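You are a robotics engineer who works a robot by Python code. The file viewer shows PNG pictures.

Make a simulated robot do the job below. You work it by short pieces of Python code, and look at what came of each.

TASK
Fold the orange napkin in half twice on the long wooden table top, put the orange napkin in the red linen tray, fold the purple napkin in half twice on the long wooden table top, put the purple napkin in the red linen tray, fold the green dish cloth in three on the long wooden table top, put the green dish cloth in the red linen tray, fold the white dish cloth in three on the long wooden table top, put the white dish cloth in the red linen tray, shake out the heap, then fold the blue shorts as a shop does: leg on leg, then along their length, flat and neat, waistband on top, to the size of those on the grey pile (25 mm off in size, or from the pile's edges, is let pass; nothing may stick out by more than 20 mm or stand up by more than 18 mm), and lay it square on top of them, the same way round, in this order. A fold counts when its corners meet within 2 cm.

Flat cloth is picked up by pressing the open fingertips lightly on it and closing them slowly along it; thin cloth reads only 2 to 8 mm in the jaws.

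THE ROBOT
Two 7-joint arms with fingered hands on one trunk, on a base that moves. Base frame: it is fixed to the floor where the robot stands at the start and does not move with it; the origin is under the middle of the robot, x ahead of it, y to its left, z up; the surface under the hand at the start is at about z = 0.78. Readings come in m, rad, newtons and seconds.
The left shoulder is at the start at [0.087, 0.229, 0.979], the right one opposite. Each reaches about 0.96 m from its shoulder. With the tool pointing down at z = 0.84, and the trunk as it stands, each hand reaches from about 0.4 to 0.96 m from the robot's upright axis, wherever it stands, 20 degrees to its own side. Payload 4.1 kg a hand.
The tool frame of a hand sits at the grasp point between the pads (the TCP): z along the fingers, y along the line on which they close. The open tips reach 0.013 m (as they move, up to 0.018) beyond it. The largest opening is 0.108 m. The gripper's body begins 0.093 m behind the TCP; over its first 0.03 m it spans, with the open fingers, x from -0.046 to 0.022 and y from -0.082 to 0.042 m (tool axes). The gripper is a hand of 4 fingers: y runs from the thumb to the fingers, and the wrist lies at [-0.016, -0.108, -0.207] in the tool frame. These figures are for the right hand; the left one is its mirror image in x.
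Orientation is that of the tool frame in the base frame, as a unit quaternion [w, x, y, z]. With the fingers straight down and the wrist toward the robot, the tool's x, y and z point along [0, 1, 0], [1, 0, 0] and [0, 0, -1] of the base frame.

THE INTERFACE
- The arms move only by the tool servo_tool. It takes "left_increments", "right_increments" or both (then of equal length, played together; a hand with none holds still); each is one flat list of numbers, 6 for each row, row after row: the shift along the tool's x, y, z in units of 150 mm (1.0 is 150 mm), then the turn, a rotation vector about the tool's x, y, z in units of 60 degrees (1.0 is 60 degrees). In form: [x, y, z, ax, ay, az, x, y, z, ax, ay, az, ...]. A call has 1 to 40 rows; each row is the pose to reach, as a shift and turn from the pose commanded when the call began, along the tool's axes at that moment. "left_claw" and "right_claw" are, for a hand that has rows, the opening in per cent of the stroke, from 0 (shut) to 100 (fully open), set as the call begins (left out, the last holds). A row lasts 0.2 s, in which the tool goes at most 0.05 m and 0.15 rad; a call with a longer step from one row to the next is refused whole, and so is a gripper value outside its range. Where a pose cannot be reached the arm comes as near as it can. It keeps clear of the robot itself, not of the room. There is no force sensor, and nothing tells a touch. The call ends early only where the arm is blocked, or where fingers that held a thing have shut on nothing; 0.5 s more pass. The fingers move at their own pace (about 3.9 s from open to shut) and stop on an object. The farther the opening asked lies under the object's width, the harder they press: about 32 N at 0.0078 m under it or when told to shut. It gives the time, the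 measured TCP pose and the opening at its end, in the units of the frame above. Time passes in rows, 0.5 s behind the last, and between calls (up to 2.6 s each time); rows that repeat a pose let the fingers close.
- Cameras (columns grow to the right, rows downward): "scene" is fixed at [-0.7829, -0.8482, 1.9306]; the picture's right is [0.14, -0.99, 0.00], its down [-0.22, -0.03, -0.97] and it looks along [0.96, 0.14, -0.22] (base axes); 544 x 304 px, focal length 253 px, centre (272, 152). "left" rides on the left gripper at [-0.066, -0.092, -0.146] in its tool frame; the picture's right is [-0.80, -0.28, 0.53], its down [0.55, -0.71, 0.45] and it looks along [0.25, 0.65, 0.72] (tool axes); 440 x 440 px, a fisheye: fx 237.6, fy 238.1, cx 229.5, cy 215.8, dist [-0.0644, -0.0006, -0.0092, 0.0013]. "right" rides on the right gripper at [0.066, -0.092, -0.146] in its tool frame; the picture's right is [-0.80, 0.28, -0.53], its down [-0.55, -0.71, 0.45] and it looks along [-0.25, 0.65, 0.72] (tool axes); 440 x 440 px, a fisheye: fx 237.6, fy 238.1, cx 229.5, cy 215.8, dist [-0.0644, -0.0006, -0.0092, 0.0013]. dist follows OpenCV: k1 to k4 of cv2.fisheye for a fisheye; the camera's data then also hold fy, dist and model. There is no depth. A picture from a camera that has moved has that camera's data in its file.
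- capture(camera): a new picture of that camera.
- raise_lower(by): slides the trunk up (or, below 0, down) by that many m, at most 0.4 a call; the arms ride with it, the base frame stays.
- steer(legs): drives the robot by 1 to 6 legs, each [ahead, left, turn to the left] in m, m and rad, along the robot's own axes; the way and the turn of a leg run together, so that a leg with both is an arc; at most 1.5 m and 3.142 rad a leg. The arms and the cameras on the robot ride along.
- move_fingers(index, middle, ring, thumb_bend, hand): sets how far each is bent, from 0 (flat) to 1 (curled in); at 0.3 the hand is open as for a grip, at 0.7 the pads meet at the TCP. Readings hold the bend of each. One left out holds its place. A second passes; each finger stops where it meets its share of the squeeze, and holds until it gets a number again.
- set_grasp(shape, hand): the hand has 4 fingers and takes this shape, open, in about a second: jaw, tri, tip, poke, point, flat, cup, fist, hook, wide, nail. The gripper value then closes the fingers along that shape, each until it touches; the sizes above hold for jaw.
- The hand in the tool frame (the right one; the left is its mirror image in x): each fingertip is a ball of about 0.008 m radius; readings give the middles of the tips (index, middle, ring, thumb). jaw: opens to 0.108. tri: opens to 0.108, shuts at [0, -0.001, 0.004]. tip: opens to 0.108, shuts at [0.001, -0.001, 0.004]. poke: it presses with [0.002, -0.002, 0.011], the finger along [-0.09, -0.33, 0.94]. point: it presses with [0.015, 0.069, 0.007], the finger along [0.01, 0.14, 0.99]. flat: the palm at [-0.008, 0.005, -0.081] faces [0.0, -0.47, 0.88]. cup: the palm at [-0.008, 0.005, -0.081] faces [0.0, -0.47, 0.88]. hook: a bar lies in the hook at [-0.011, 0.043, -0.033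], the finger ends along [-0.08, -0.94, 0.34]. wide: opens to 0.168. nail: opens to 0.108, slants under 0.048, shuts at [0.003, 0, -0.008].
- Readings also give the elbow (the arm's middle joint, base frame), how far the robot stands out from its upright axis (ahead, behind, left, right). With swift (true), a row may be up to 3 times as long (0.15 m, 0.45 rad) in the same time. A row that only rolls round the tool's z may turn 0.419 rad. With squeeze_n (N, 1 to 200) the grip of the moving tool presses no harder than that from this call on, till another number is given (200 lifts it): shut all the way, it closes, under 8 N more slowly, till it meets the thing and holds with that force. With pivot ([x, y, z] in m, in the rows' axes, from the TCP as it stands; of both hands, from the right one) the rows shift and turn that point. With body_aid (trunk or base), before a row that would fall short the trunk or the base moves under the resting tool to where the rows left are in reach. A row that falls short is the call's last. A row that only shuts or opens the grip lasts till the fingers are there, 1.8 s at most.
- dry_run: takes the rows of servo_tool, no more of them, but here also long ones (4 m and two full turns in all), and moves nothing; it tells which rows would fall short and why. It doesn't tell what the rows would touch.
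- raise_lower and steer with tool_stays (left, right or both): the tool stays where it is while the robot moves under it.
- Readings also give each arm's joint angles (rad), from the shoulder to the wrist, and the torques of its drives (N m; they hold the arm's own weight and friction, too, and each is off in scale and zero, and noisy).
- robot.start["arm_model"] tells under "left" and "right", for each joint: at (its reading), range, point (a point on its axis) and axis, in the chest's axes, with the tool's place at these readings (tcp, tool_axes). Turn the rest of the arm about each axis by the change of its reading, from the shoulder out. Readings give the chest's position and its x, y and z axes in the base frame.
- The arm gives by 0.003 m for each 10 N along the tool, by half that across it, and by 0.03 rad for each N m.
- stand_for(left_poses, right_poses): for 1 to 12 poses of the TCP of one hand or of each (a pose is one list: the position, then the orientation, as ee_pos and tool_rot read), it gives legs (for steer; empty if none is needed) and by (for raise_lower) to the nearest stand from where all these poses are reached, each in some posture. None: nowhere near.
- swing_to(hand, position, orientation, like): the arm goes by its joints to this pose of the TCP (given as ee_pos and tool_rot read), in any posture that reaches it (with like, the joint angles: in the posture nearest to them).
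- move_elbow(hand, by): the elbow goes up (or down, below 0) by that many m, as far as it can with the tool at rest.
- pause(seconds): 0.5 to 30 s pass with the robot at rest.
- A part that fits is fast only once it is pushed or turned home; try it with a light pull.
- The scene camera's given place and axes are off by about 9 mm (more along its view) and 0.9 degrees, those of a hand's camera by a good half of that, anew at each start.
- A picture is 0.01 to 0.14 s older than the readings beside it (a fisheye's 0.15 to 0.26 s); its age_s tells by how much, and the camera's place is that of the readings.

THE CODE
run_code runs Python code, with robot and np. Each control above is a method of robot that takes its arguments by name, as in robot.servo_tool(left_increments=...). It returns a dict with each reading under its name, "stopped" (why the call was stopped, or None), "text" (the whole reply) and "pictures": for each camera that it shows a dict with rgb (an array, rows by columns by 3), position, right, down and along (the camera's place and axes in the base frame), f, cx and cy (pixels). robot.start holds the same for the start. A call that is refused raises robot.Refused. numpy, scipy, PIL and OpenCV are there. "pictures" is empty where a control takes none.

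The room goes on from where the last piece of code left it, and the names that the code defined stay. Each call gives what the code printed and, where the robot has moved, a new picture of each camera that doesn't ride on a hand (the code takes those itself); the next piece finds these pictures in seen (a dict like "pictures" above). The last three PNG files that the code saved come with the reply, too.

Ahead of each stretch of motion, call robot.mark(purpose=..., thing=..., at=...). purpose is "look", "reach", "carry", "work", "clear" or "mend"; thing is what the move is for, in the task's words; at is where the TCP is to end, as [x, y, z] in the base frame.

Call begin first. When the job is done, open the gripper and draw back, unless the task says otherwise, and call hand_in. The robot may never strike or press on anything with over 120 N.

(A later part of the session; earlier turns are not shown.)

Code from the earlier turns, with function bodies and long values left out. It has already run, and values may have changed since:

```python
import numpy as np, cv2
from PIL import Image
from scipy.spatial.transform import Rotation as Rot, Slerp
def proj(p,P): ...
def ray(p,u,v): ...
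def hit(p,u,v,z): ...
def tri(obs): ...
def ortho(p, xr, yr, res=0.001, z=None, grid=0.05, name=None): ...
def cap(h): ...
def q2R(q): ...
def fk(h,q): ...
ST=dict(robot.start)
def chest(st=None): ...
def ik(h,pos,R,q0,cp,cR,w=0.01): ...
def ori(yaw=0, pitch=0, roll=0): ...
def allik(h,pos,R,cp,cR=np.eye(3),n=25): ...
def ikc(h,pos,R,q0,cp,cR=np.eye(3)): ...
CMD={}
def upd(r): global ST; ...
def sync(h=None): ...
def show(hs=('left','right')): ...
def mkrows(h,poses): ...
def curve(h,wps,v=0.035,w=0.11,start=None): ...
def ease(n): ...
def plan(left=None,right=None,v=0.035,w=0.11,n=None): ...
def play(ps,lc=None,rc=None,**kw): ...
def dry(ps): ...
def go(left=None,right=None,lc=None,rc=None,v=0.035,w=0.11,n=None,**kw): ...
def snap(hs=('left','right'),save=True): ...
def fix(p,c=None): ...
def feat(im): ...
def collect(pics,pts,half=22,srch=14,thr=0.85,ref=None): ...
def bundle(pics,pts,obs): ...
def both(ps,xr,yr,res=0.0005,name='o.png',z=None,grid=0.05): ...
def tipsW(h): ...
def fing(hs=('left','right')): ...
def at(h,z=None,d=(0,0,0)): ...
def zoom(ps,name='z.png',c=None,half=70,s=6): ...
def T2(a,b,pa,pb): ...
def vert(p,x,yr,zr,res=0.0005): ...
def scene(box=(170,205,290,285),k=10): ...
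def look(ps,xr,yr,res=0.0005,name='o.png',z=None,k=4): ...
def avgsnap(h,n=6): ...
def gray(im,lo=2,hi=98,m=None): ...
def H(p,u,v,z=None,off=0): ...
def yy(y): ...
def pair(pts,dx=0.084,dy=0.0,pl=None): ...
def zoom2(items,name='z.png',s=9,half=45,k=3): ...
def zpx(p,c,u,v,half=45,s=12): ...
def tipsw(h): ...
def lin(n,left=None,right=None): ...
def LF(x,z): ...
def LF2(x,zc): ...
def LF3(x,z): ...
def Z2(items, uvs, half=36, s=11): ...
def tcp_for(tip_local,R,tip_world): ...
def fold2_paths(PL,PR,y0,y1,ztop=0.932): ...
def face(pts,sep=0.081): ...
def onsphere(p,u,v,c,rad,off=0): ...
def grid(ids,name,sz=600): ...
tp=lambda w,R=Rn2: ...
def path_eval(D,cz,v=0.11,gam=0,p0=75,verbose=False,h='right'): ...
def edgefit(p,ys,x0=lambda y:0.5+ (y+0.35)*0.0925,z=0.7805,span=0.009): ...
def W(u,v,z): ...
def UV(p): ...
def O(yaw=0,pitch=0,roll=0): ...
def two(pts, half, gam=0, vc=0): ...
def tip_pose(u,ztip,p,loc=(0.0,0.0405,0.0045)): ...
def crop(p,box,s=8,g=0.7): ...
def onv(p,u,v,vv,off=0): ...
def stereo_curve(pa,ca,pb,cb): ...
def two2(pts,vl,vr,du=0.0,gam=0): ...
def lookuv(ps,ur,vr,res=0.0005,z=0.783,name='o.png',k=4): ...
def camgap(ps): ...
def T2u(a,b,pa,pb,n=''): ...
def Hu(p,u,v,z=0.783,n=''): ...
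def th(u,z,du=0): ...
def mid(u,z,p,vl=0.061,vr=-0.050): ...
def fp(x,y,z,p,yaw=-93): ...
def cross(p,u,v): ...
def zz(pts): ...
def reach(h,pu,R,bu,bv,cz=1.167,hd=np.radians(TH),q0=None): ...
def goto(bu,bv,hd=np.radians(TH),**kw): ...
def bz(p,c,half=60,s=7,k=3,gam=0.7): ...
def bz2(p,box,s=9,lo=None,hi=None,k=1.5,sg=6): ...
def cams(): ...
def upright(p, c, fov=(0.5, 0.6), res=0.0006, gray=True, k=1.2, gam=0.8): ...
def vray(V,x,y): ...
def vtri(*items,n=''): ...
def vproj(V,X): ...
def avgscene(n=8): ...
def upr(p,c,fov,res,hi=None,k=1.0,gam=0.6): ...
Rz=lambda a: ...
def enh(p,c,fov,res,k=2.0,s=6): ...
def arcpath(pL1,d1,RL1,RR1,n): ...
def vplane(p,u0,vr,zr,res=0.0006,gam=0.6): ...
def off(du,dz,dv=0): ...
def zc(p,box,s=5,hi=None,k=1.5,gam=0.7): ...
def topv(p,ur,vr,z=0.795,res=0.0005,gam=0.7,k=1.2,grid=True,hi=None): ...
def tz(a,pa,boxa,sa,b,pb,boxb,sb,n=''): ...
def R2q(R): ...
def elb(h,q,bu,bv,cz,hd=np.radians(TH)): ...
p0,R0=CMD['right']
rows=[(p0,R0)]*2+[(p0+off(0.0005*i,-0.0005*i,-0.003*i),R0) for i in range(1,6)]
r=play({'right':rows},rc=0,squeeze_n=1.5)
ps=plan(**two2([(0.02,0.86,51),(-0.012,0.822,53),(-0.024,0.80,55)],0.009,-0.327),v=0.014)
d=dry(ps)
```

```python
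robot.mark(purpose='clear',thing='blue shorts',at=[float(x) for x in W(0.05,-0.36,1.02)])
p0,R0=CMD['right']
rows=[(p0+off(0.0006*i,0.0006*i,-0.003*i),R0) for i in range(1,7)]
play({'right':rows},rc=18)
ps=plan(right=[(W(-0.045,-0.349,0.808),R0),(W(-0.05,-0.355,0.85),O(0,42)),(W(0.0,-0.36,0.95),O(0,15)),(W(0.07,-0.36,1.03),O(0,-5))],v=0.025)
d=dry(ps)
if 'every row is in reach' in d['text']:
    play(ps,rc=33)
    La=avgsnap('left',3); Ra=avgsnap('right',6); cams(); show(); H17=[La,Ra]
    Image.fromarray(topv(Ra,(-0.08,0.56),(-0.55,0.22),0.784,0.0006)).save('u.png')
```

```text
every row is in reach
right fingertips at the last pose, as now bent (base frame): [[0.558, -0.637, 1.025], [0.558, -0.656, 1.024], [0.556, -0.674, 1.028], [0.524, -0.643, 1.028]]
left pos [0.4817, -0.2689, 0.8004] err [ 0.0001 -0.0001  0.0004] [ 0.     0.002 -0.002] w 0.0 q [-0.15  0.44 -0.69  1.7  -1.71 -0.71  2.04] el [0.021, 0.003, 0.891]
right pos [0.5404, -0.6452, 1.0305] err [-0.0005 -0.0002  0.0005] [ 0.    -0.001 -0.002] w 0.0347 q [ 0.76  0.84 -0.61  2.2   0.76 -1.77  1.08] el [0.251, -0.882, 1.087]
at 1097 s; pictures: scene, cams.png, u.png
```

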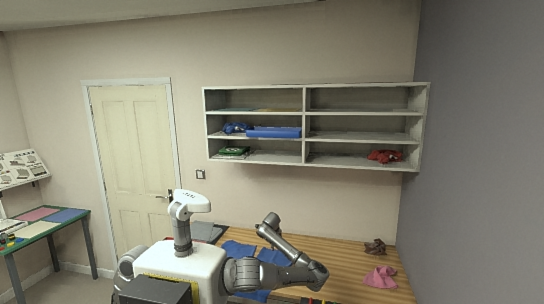

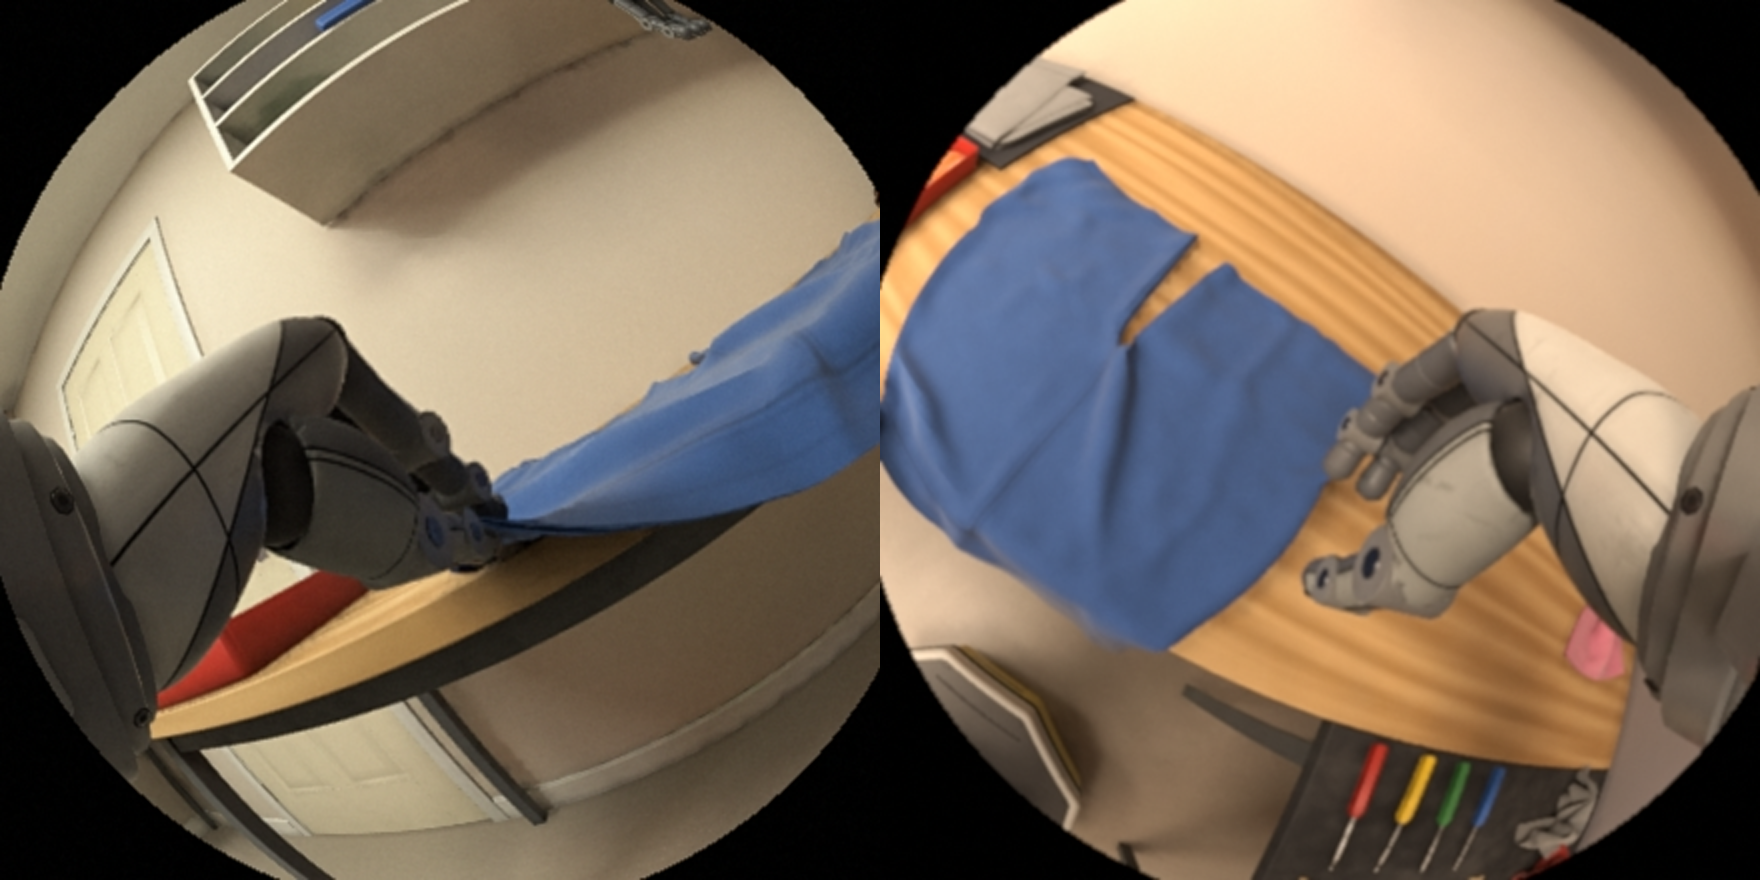

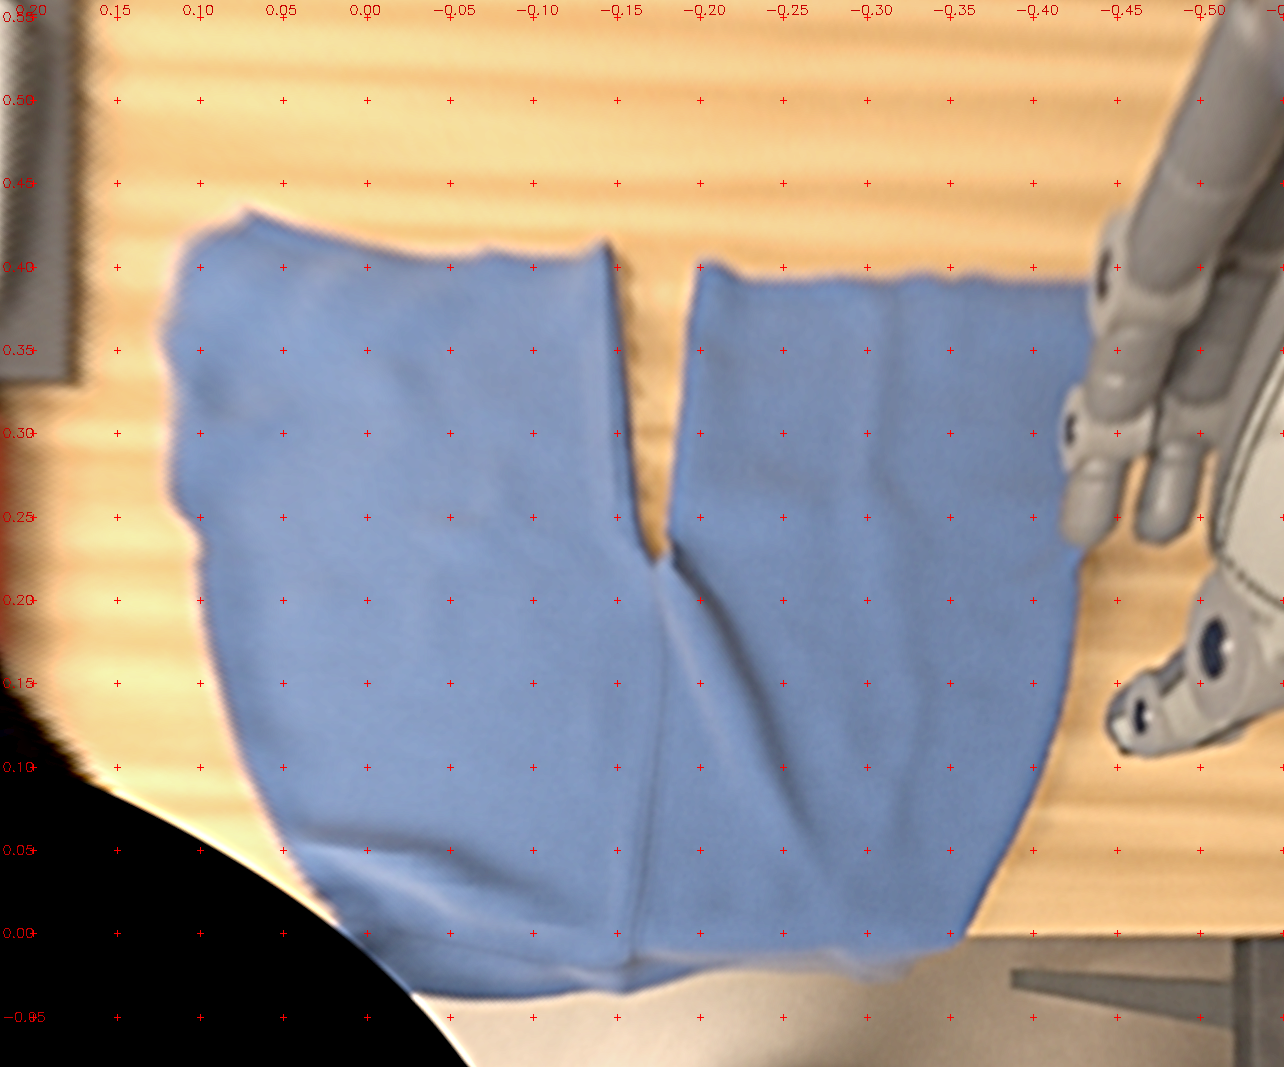

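```python
robot.mark(purpose='mend',thing='blue shorts',at=[float(x) for x in W(0.285,-0.30,0.7925)])
RS=O(0,0.8,4)
ps=plan(right=[(W(0.19,-0.325,0.93),O(0,0,2)),(W(0.243,-0.30,0.83),RS),(W(0.246,-0.298,0.803),RS)],v=0.026)
d=dry(ps)
if 'every row is in reach' in d['text']:
    play(ps,rc=36)
    Ra=avgsnap('right',4); A1=Ra
    a=lin(2,right=(W(0.246,-0.298,0.7928),RS))['right']
    c=curve('right',[(W(0.283,-0.298,0.7928),RS)],start=a[-1]); b=[c[1](u) for u in ease(7)]
    play({'right':a+b})
    La=avgsnap('left',3); Ra=avgsnap('right',4); cams(); show(); fing(('right',))
    Image.fromarray(np.hstack([topv(A1,(0.1,0.5),(-0.35,0.2),0.784,0.0007),topv(Ra,(0.1,0.5),(-0.35,0.2),0.784,0.0007)])).save('u.png')
```

```text
every row is in reach
right fingertips at the last pose, as now bent (base frame): [[0.748, -0.593, 0.8], [0.746, -0.611, 0.799], [0.746, -0.63, 0.802], [0.695, -0.599, 0.799]]
left pos [0.4816, -0.2685, 0.8003] err [-0.      0.0003  0.0003] [ 0.     0.002 -0.002] w 0.0 q [-0.15  0.44 -0.69  1.7  -1.71 -0.71  2.04] el [0.021, 0.003, 0.891]
right pos [0.7589, -0.6026, 0.7946] err [0.0002 0.0004 0.0018] [-0.001  0.     0.005] w 0.0394 q [ 0.87  0.39 -0.86  1.03  0.48 -0.91  0.84] el [0.32, -0.725, 1.033]
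right w 0.0394 bend [0.56, 0.56, 0.55, 0.55] tips [[0.0089, 0.0268, 0.0046], [-0.0098, 0.0267, 0.0034], [-0.0278, 0.0281, -0.0003], [-0.0016, -0.0263, 0.0031]] tq [27.47, 5.02, 6.16, 9.54, -1.85, 0.37, -0.06]
at 1104 s; pictures: scene, cams.png, u.png
```

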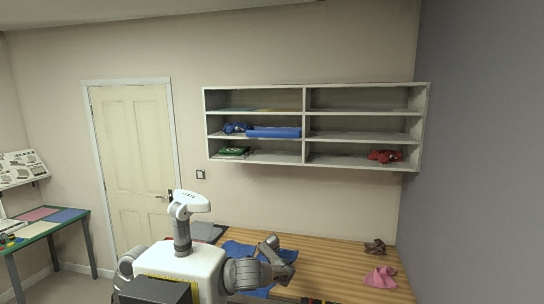

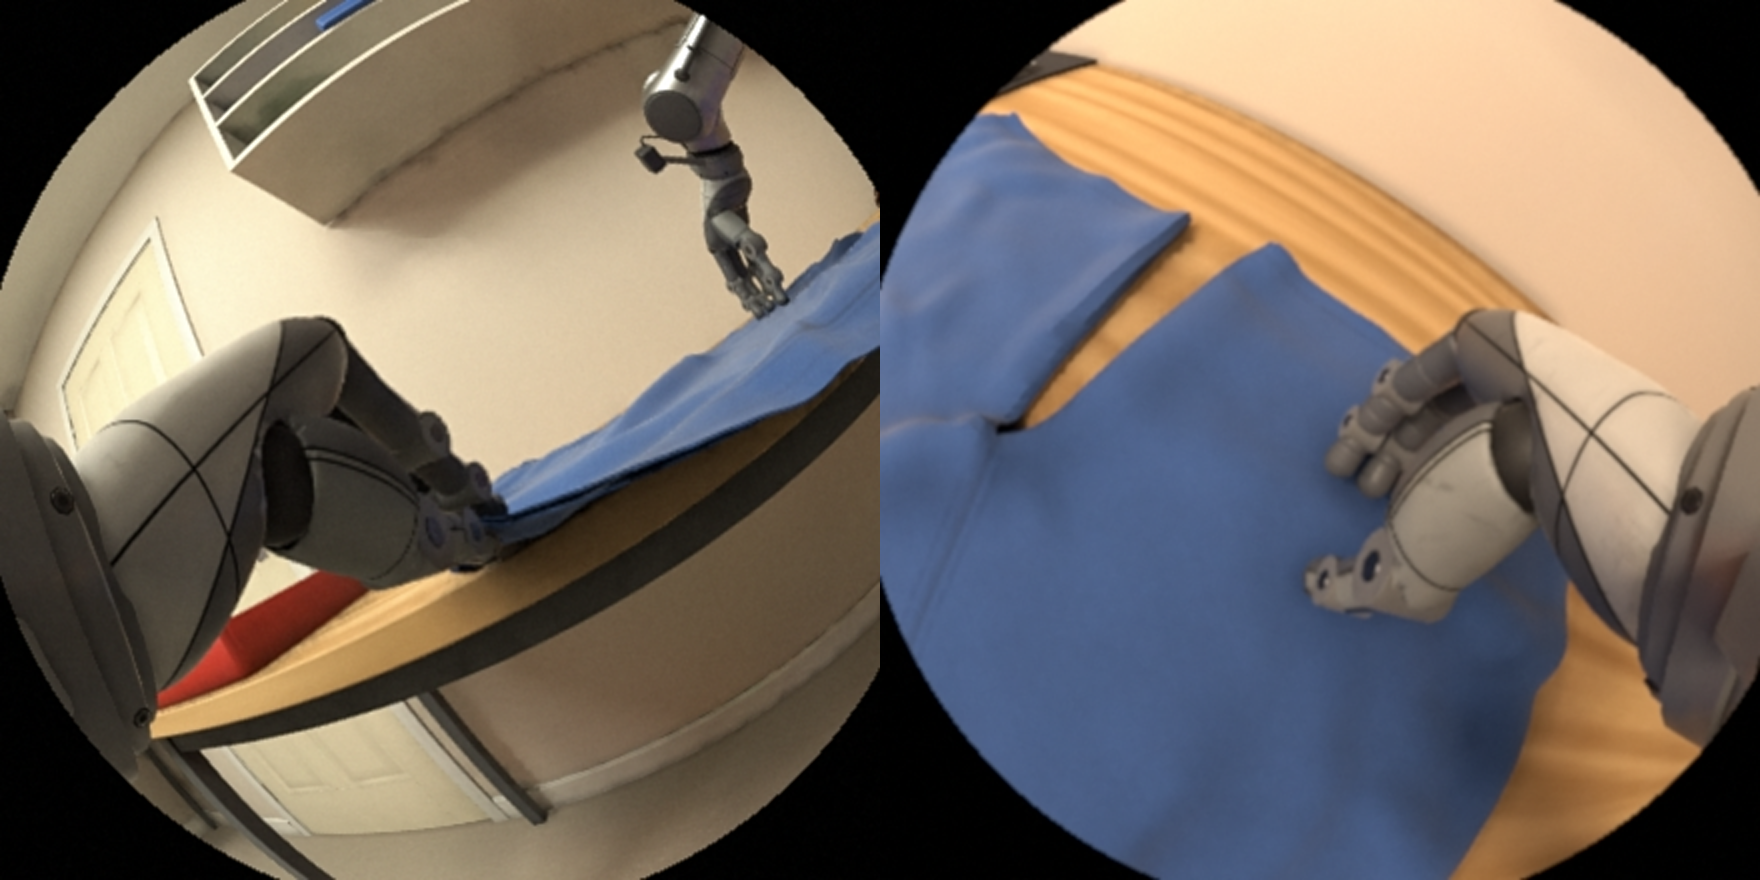

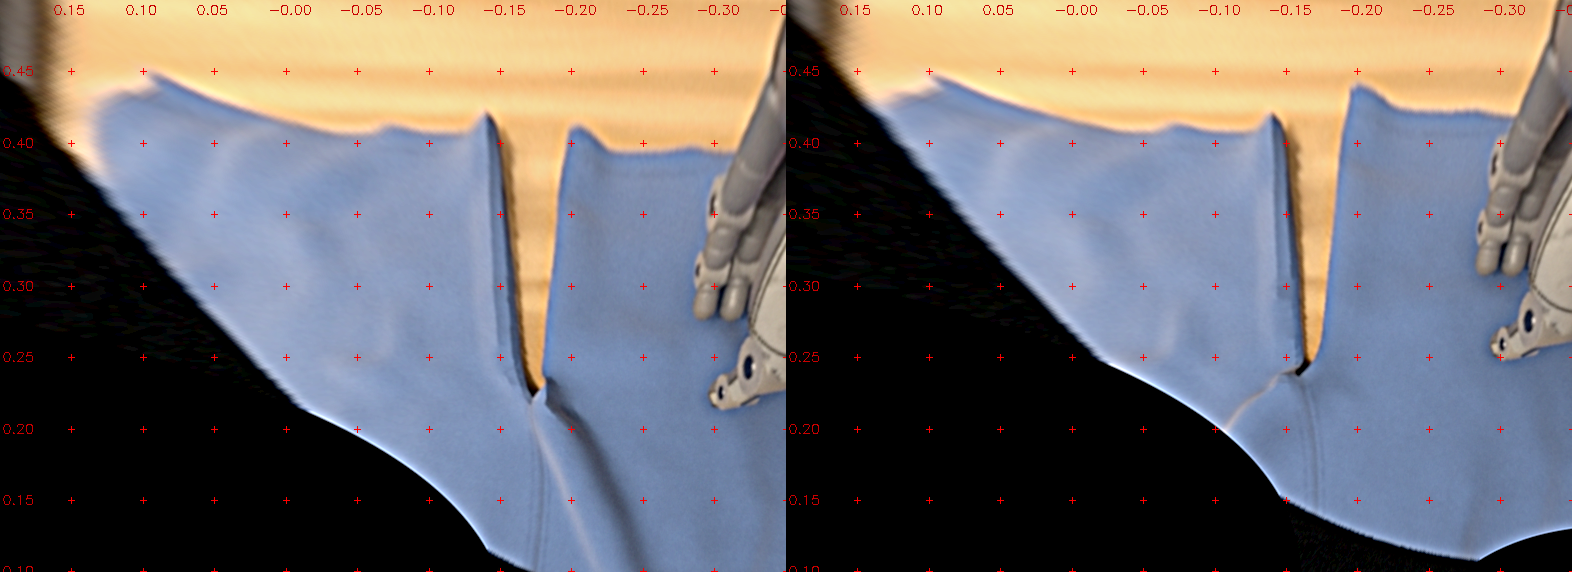

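```python
La=avgsnap('left',8)
im=zc(La,(230,90,440,300),6,hi=170)
q=fix(La)
for v in np.arange(-0.40,0.0,0.05):
    for (u,z,c) in [(0,0.7805,(255,0,0)),(-0.025,0.7805,(0,160,0))]:
        x,y=proj(q,W(u,v,z)); cv2.circle(im,(int((x-230+.5)*6),int((y-90+.5)*6)),3,c,-1)
Image.fromarray(im).save('z.png'); print(UV(La['position'])); scene((205,230,315,304),10)
```

```text
[-0.1956 -0.0556  0.8087]
at 1104 s; pictures: z.png, s.png
```

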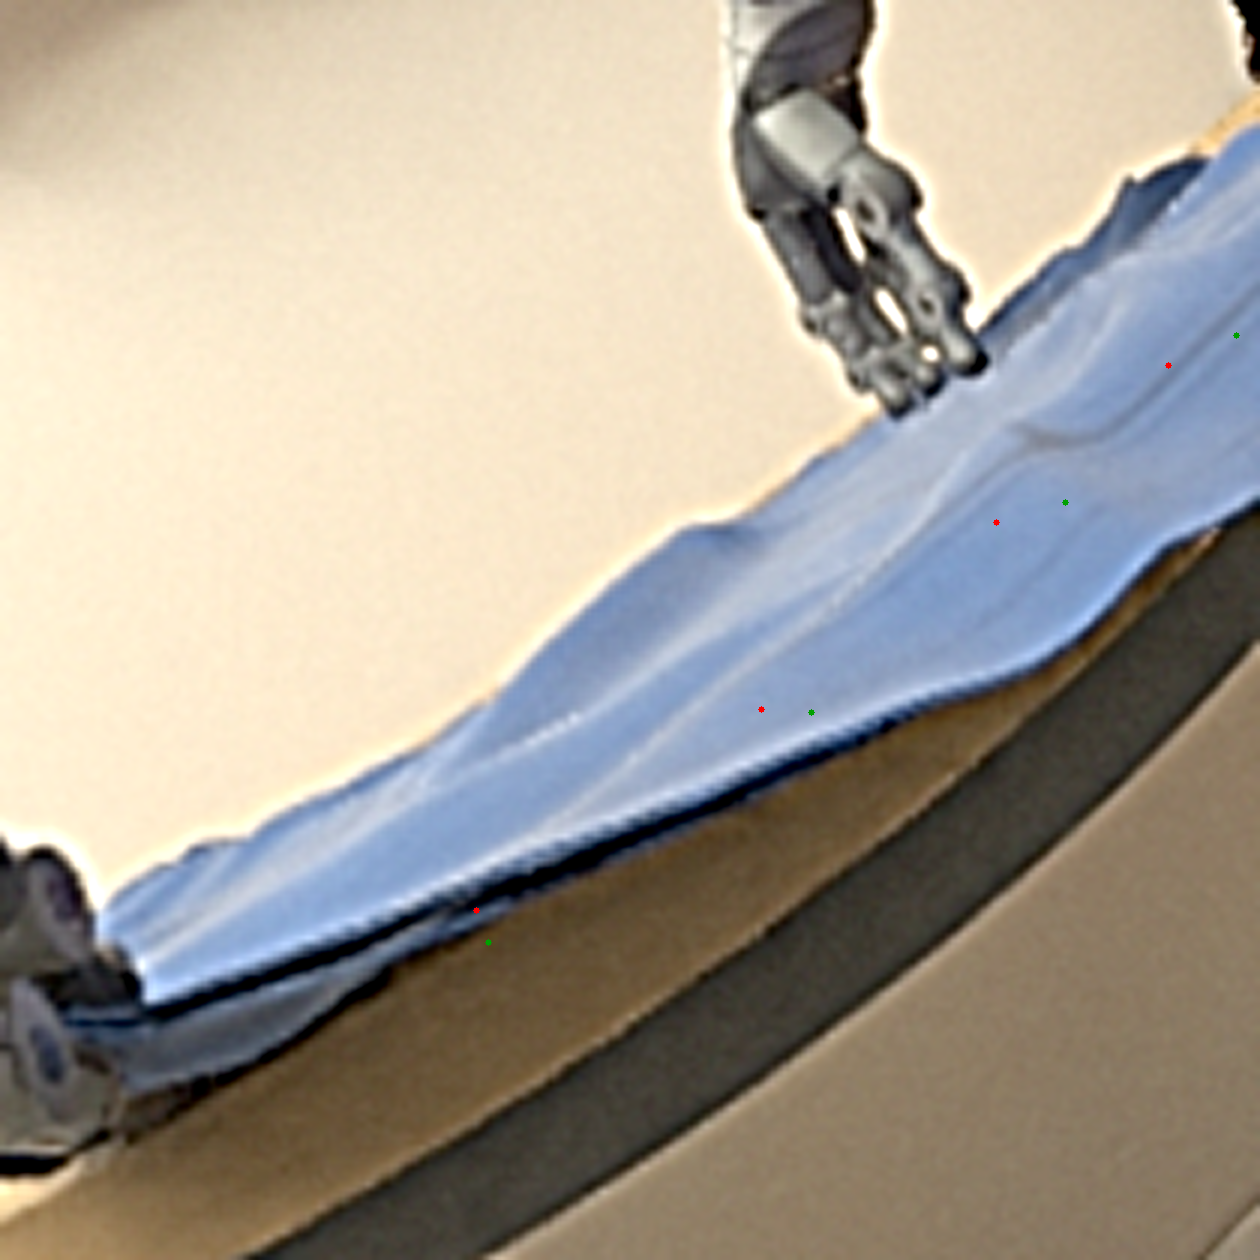

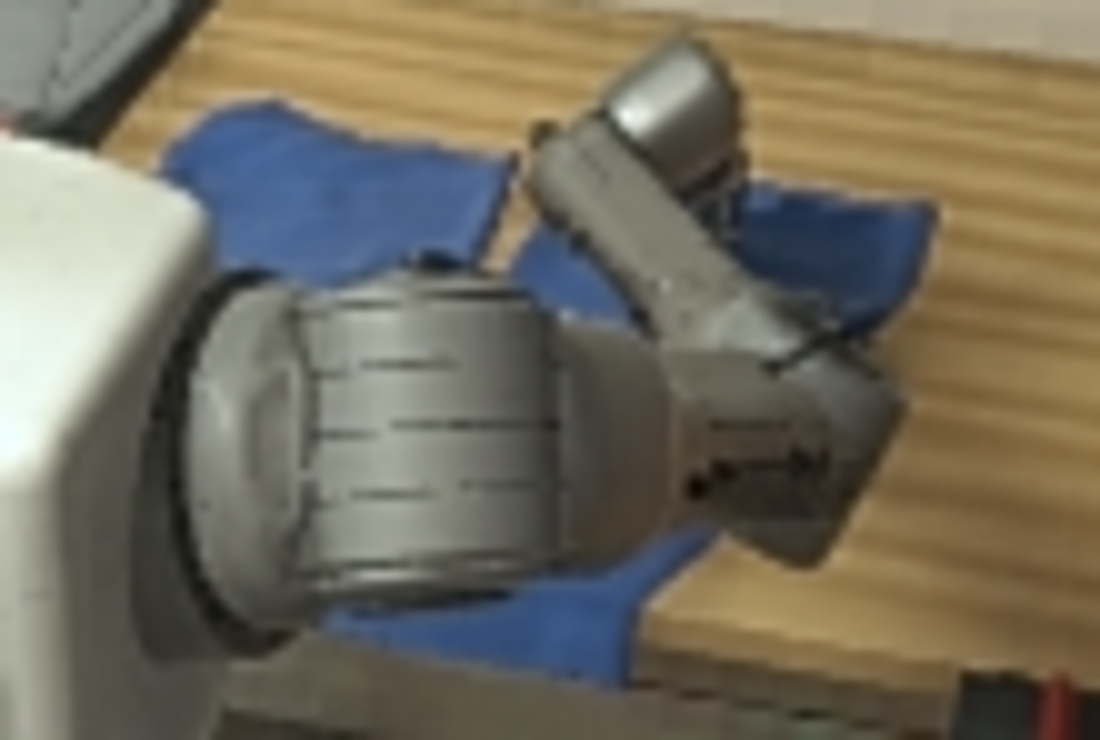

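```python
ps=plan(right=[(W(0.304,-0.298,0.7925),RS)],n=5)
play(ps)
La=avgsnap('left',6); Ra=avgsnap('right',4); cams(); show()
im=zc(La,(230,90,440,300),5,hi=170)
q=fix(La)
for v in np.arange(-0.40,0.0,0.05):
    for (u,z,c) in [(0,0.7805,(255,0,0)),(-0.025,0.7805,(0,160,0))]:
        x,y=proj(q,W(u,v,z)); cv2.circle(im,(int((x-230+.5)*5),int((y-90+.5)*5)),3,c,-1)
Image.fromarray(im).save('z.png'); scene((205,230,315,304),10)
```

```text
left pos [0.4816, -0.2684, 0.8004] err [-0.      0.0004  0.0004] [-0.002  0.    -0.002] w 0.0 q [-0.15  0.44 -0.69  1.7  -1.71 -0.71  2.04] el [0.021, 0.002, 0.891]
right pos [0.7799, -0.605, 0.7948] err [ 0.0003 -0.      0.0023] [-0.001  0.     0.005] w 0.0398 q [ 0.93  0.34 -0.87  0.88  0.53 -0.85  0.78] el [0.336, -0.704, 1.047]
at 1105 s; pictures: scene, cams.png, z.png, s.png
```

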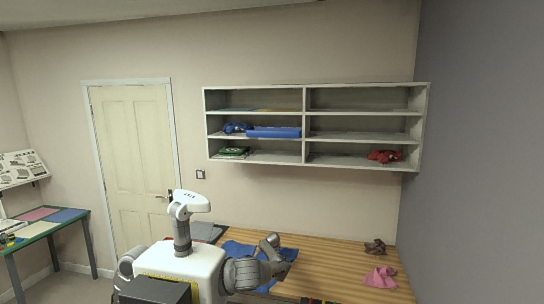

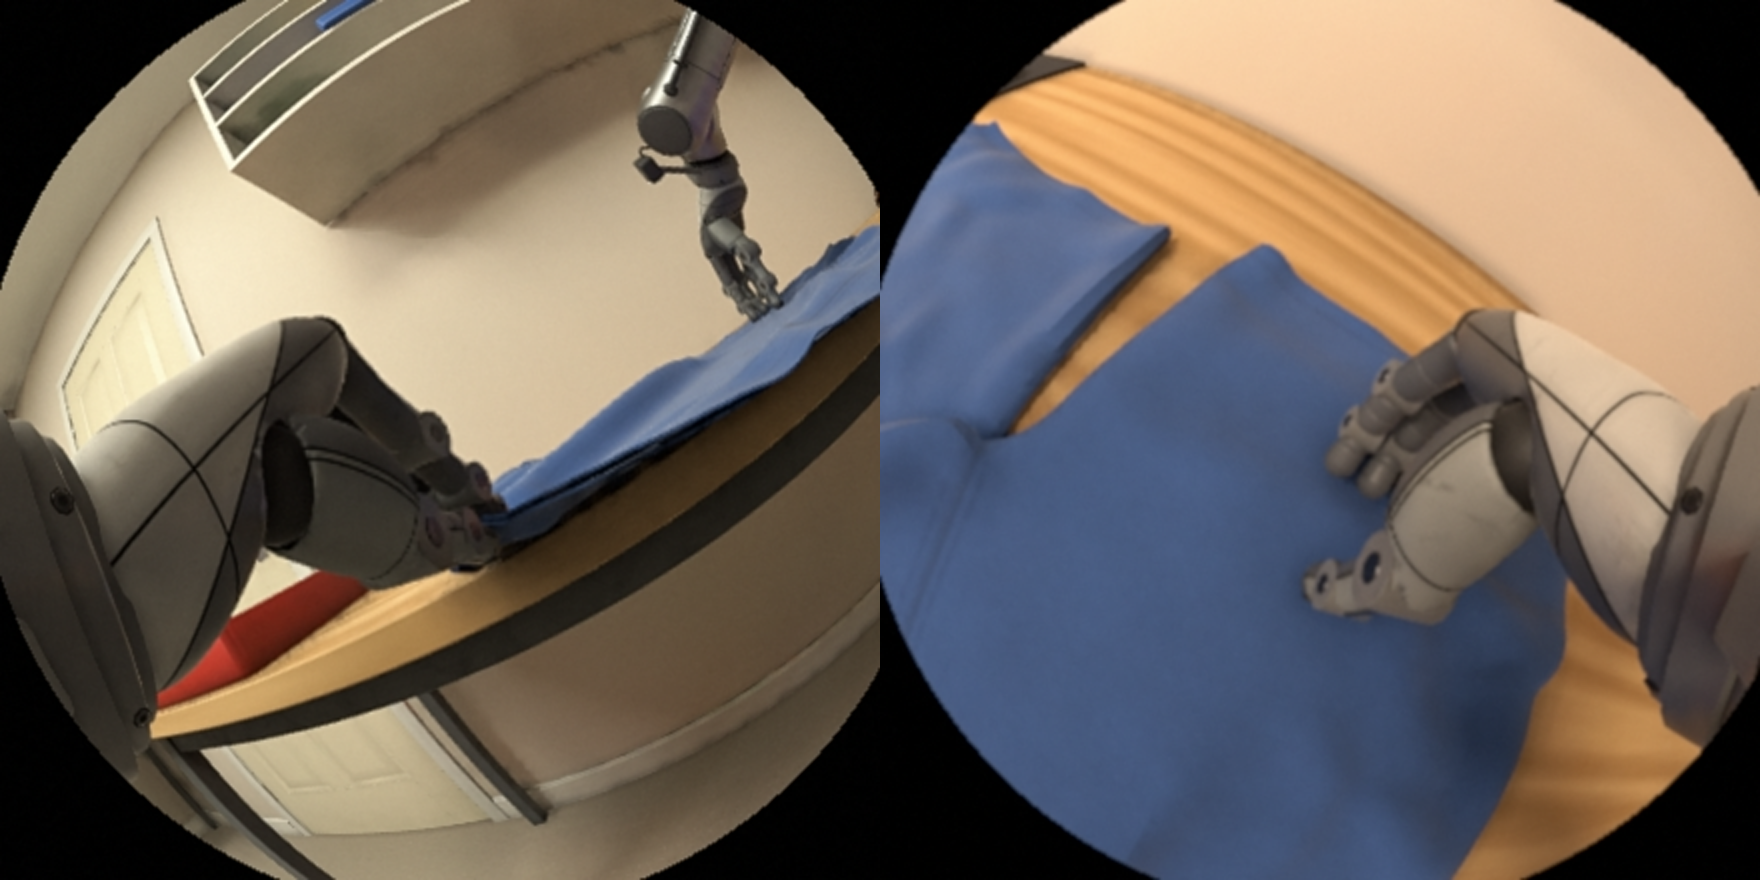

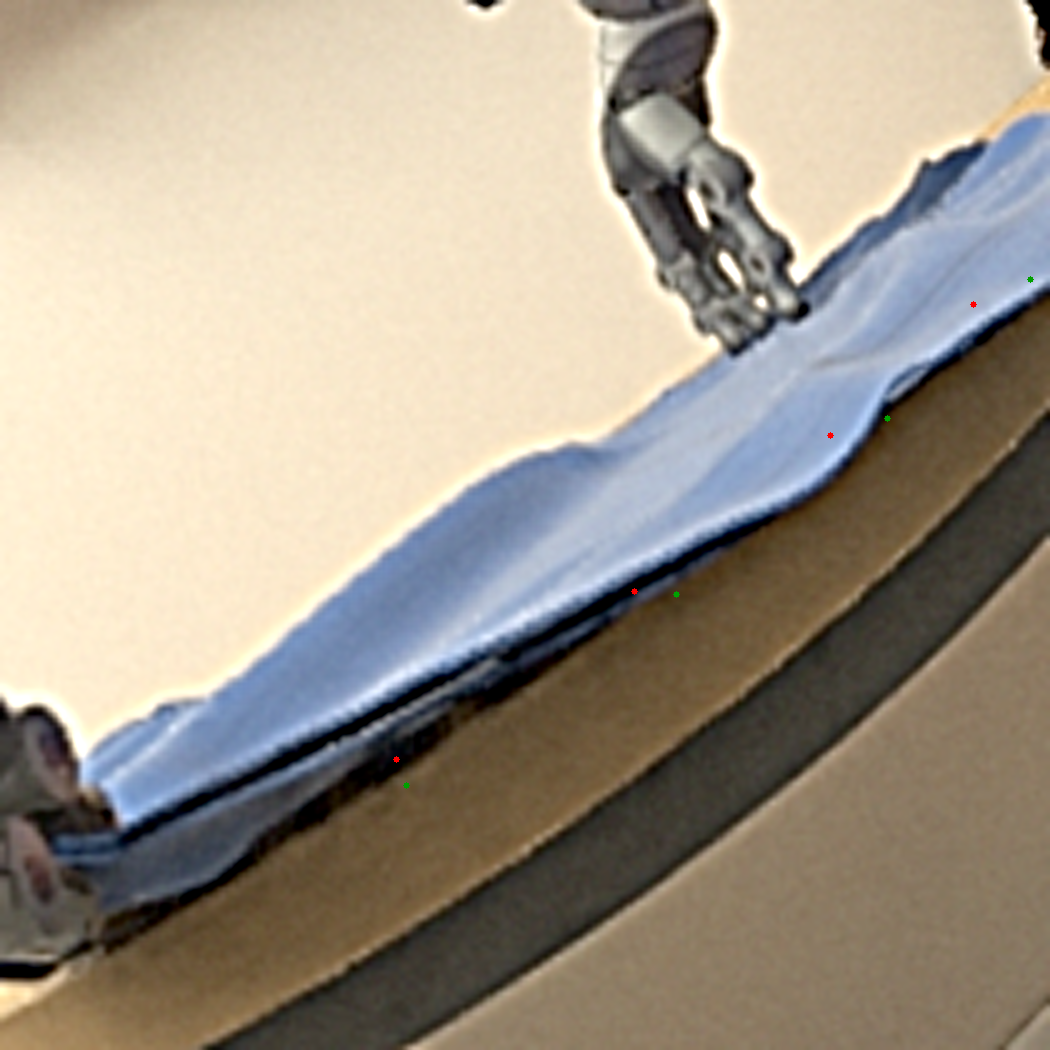

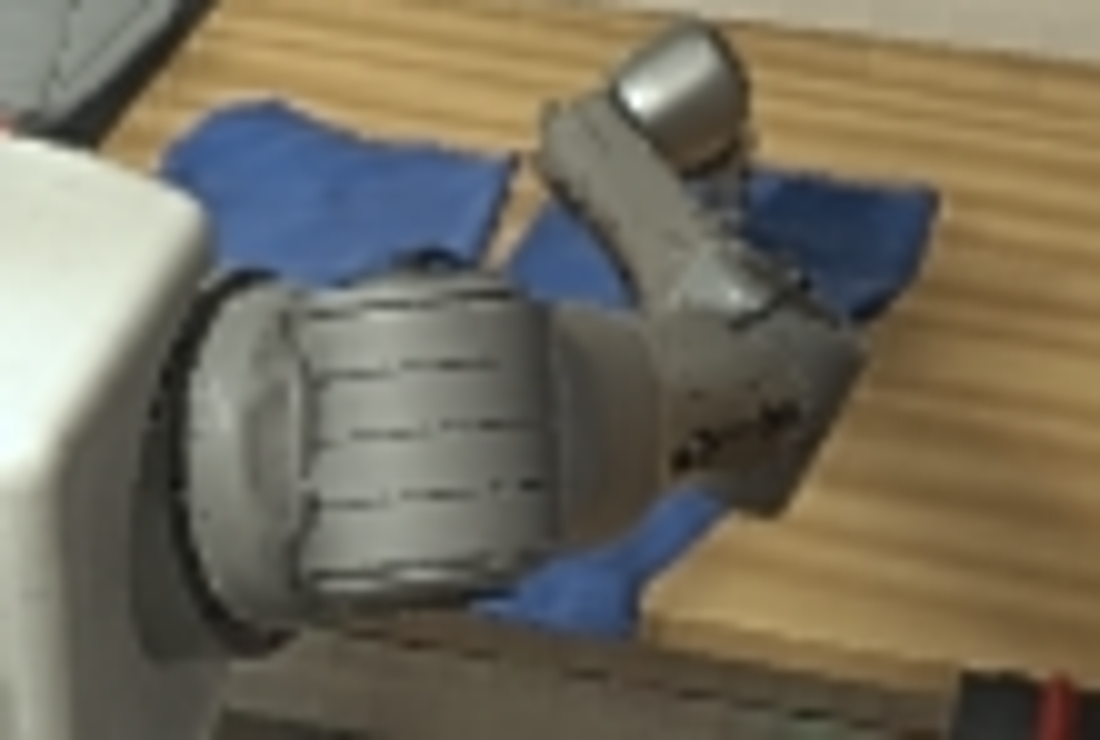

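```python
robot.mark(purpose='clear',thing='blue shorts',at=[float(x) for x in W(0.06,-0.44,1.0)])
ps=plan(right=[(W(0.302,-0.30,0.82),RS),(W(0.22,-0.36,0.92),O(0,-3,2)),(W(0.06,-0.44,1.0),O(0,-8))],v=0.028)
d=dry(ps)
if 'every row is in reach' in d['text']:
    play(ps)
    Ra=avgsnap('right',8); La=avgsnap('left',2); cams(); show(); H18=[La,Ra]
    Image.fromarray(topv(Ra,(-0.08,0.52),(-0.5,0.18),0.784,0.0005)).save('u.png')
```

```text
every row is in reach
right fingertips at the last pose, as now bent (base frame): [[0.551, -0.717, 0.992], [0.549, -0.736, 0.992], [0.549, -0.754, 0.996], [0.496, -0.723, 1.001]]
left pos [0.4818, -0.2692, 0.8003] err [ 0.0002 -0.0004  0.0003] [ 0.     0.002 -0.002] w 0.0 q [-0.15  0.44 -0.69  1.7  -1.71 -0.71  2.04] el [0.022, 0.002, 0.891]
right pos [0.5239, -0.724, 1.0] err [ 0.0004 -0.0003  0.    ] [-0.002 -0.002 -0.002] w 0.0391 q [ 0.63  1.   -0.54  2.17  0.85 -1.62  0.97] el [0.191, -0.932, 1.1]
at 1110 s; pictures: scene, cams.png, u.png
```

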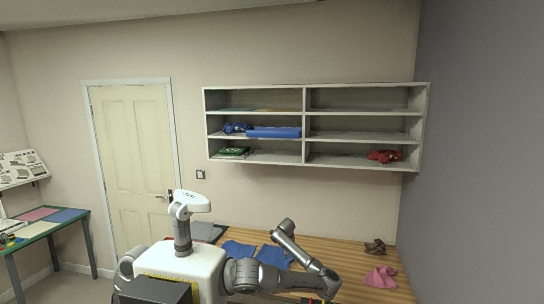

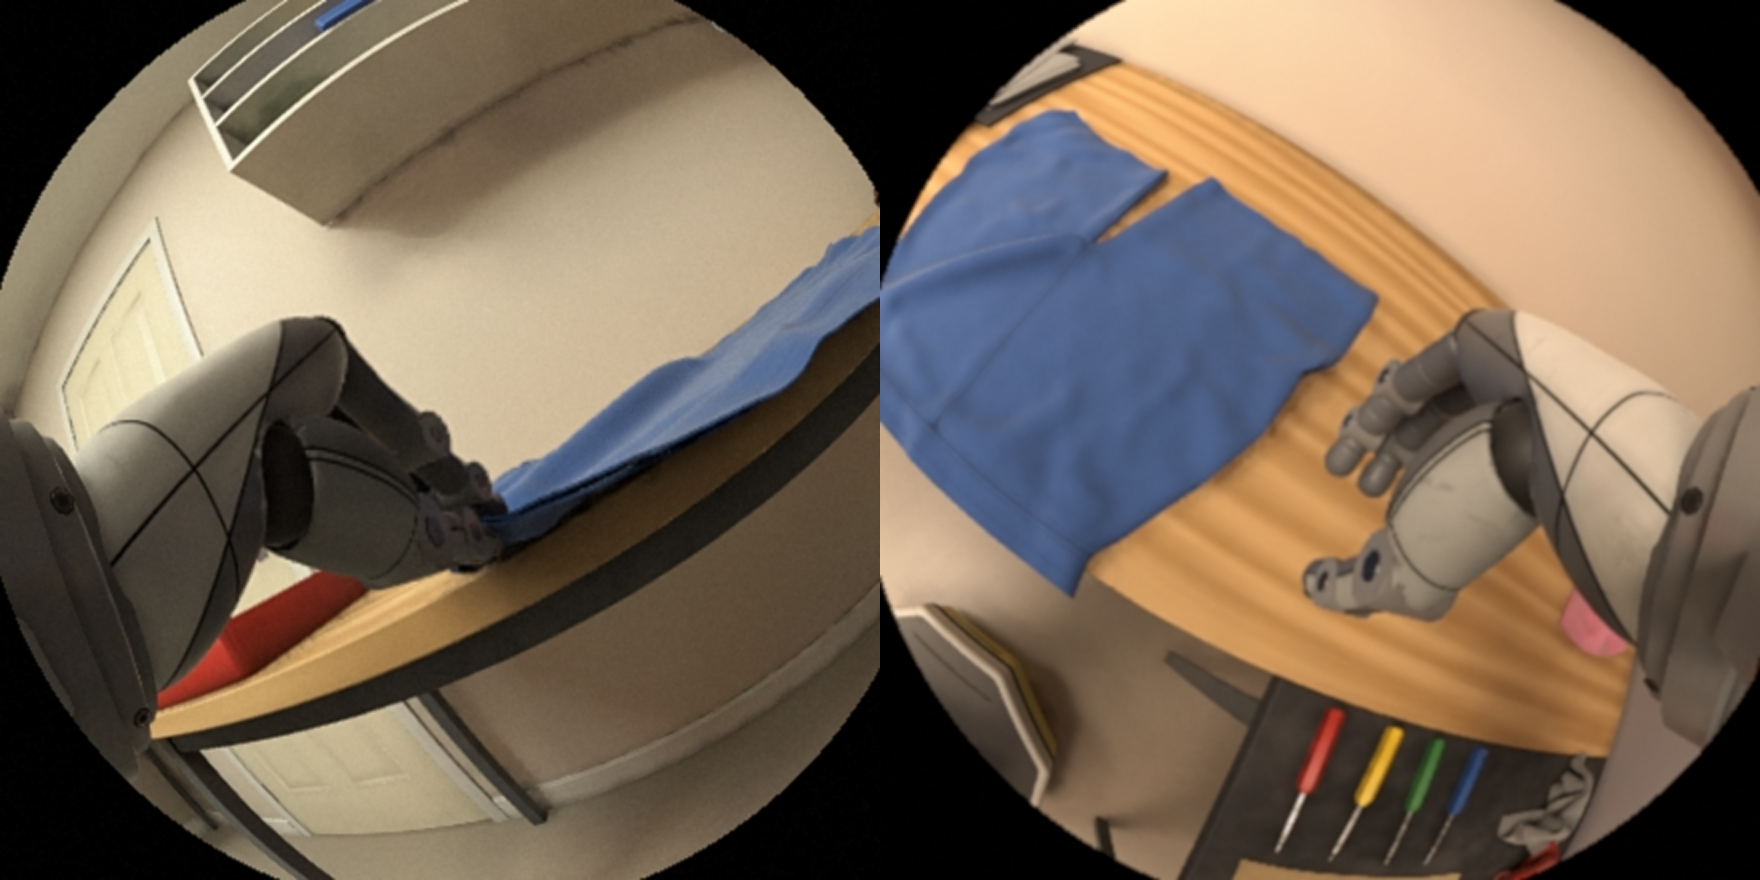

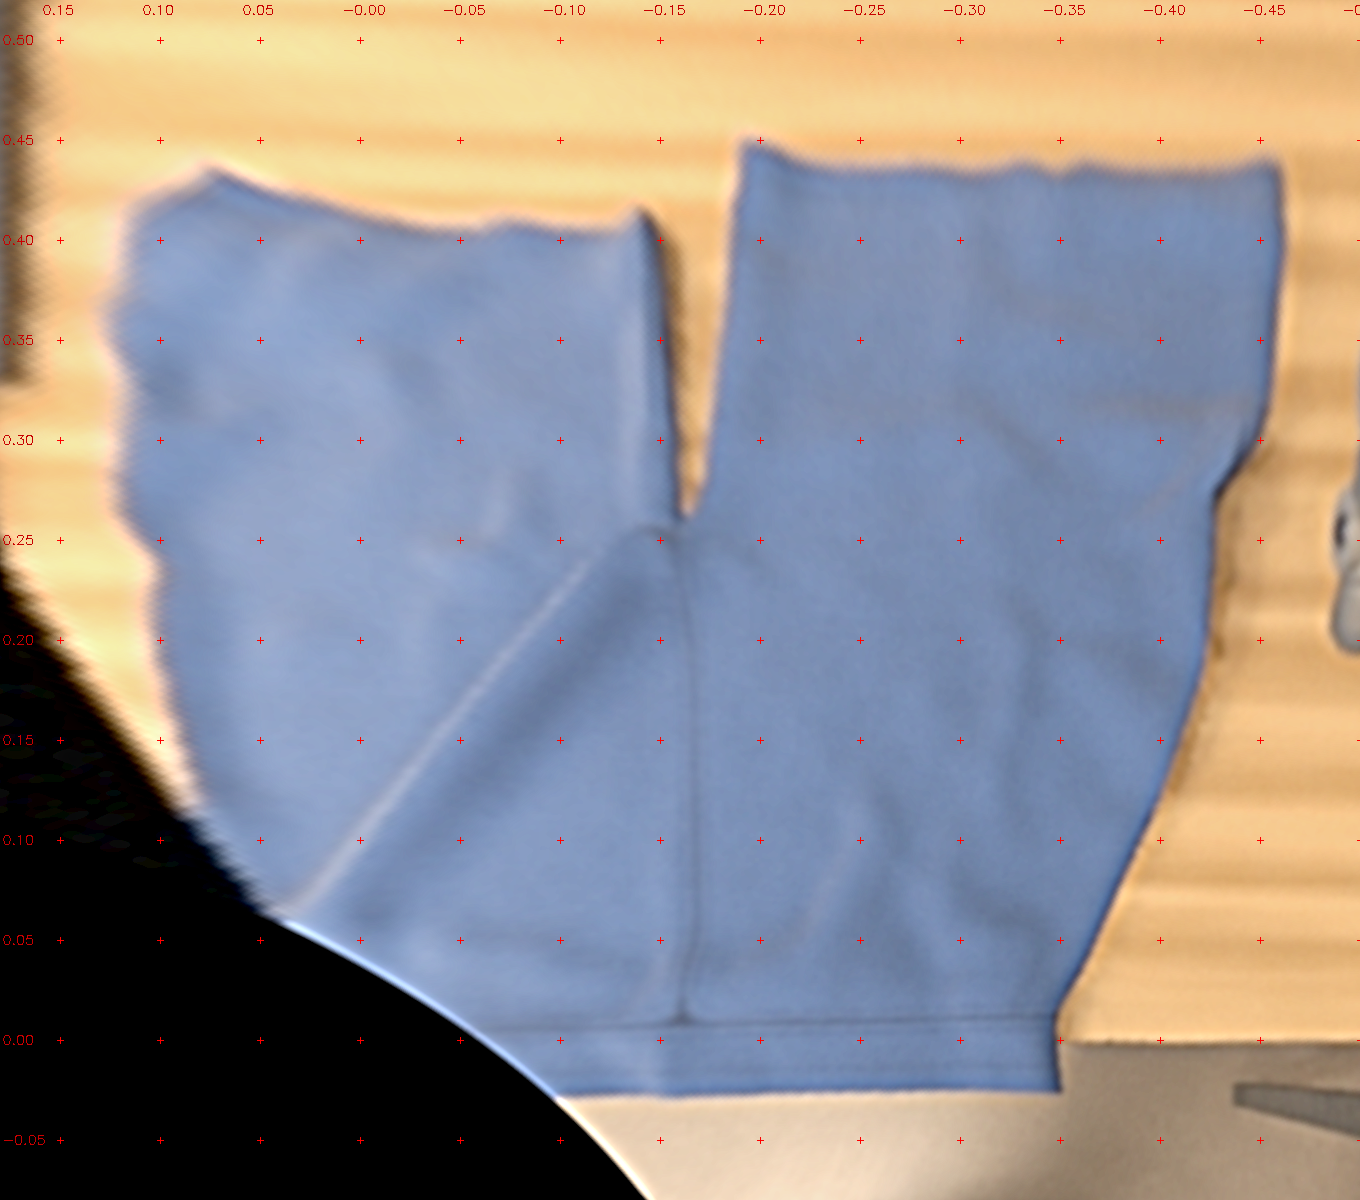

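```python
UAX=(W(1,0,0)-W(0,0,0))
def Ru(phi): return Rot.from_rotvec(UAX*np.radians(phi))
wp=[(-0.020,-0.008,0.85,18,60),(-0.015,-0.07,0.915,48,68),(-0.015,-0.16,0.945,78,75),(-0.015,-0.25,0.915,103,80),(-0.015,-0.303,0.86,116,82),(-0.015,-0.322,0.825,122,82)]
q0=np.array(ST['left_joint angles']); bu,bv=UV([*ST['robot x, y, heading'][:2],0])[:2]; cz=ST['chest position'][2]; print(bu,bv,cz,ST['stands out'])
for w in wp:
    R=Ru(w[3])*O(0,w[4]); q0,e,m=reach('left',w[:3],R,bu,bv,cz,q0=q0)
    print(w,round(e,3),round(m,2),np.round(q0,2),elb('left',q0,bu,bv,cz),np.round(UV(W(*w[:3])+R.apply([0.016,-0.108,-0.207])),3))
ps=plan(left=[(W(*w[:3]),Ru(w[3])*O(0,w[4])) for w in wp],v=0.02,w=0.11); print(len(ps['left']))
d=dry(ps)
```

```text
-0.5413901512174468 -0.15214517463511626 1.2442 [0.67, 0.29, 0.47, 0.61]
(-0.02, -0.008, 0.85, 18, 60) 0.0 0.73 [-0.01  0.55 -0.9   1.79 -1.56 -0.91  1.63] [-0.451  0.268  0.904] [-0.253  0.004  0.864]
(-0.015, -0.07, 0.915, 48, 68) 0.0 0.64 [ 0.11  0.5  -1.    1.88 -1.49 -0.88  0.95] [-0.407  0.249  0.9  ] [-0.247 -0.043  0.912]
(-0.015, -0.16, 0.945, 78, 75) 0.0 0.62 [ 0.23  0.37 -1.12  1.9  -1.24 -0.84  0.17] [-0.362  0.197  0.891] [-0.243 -0.107  0.95 ]
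(-0.015, -0.25, 0.915, 103, 80) 0.0 0.62 [ 0.36  0.22 -1.27  1.76 -1.   -0.94 -0.36] [-0.32   0.133  0.891] [-0.238 -0.185  0.946]
(-0.015, -0.303, 0.86, 116, 82) 0.0 0.5 [ 0.42  0.1  -1.36  1.53 -0.93 -0.98 -0.47] [-0.303  0.086  0.896] [-0.235 -0.24   0.909]
(-0.015, -0.322, 0.825, 122, 82) 0.0 0.44 [ 0.44  0.04 -1.41  1.39 -0.93 -0.99 -0.48] [-0.3    0.062  0.898] [-0.235 -0.264  0.88 ]
25
every row is in reach
left fingertips at the last pose, as now bent (base frame): [[0.466, -0.597, 0.814], [0.463, -0.606, 0.831], [0.458, -0.614, 0.849], [0.463, -0.594, 0.826]]
at 1110 s; pictures: scene
```

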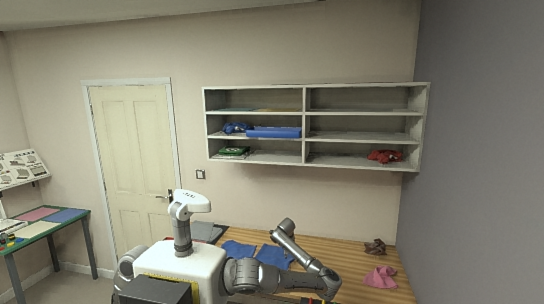

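```python
robot.mark(purpose='work',thing='fold the blue shorts leg on leg',at=[float(x) for x in W(-0.015,-0.325,0.82)])
ps=plan(left=[(W(*w[:3]),Ru(w[3])*O(0,w[4])) for w in wp[:5]],v=0.02,w=0.11)
play(ps)
Ra=avgsnap('right',4); La=avgsnap('left',2); cams(); show()
Image.fromarray(topv(Ra,(-0.08,0.52),(-0.5,0.18),0.784,0.0006)).save('u.png')
```

```text
left pos [0.4617, -0.5808, 0.8601] err [ 0.0001 -0.0005  0.0001] [ 0.002 -0.003 -0.002] w 0.0 q [ 0.23  0.02 -1.18  1.52 -1.04 -0.8  -0.64] el [0.142, -0.181, 0.874]
right pos [0.5239, -0.7241, 0.9997] err [ 0.0004 -0.0004 -0.0003] [ 0.    -0.002 -0.002] w 0.0391 q [ 0.63  1.   -0.55  2.18  0.85 -1.62  0.98] el [0.192, -0.932, 1.1]
at 1115 s; pictures: scene, cams.png, u.png
```

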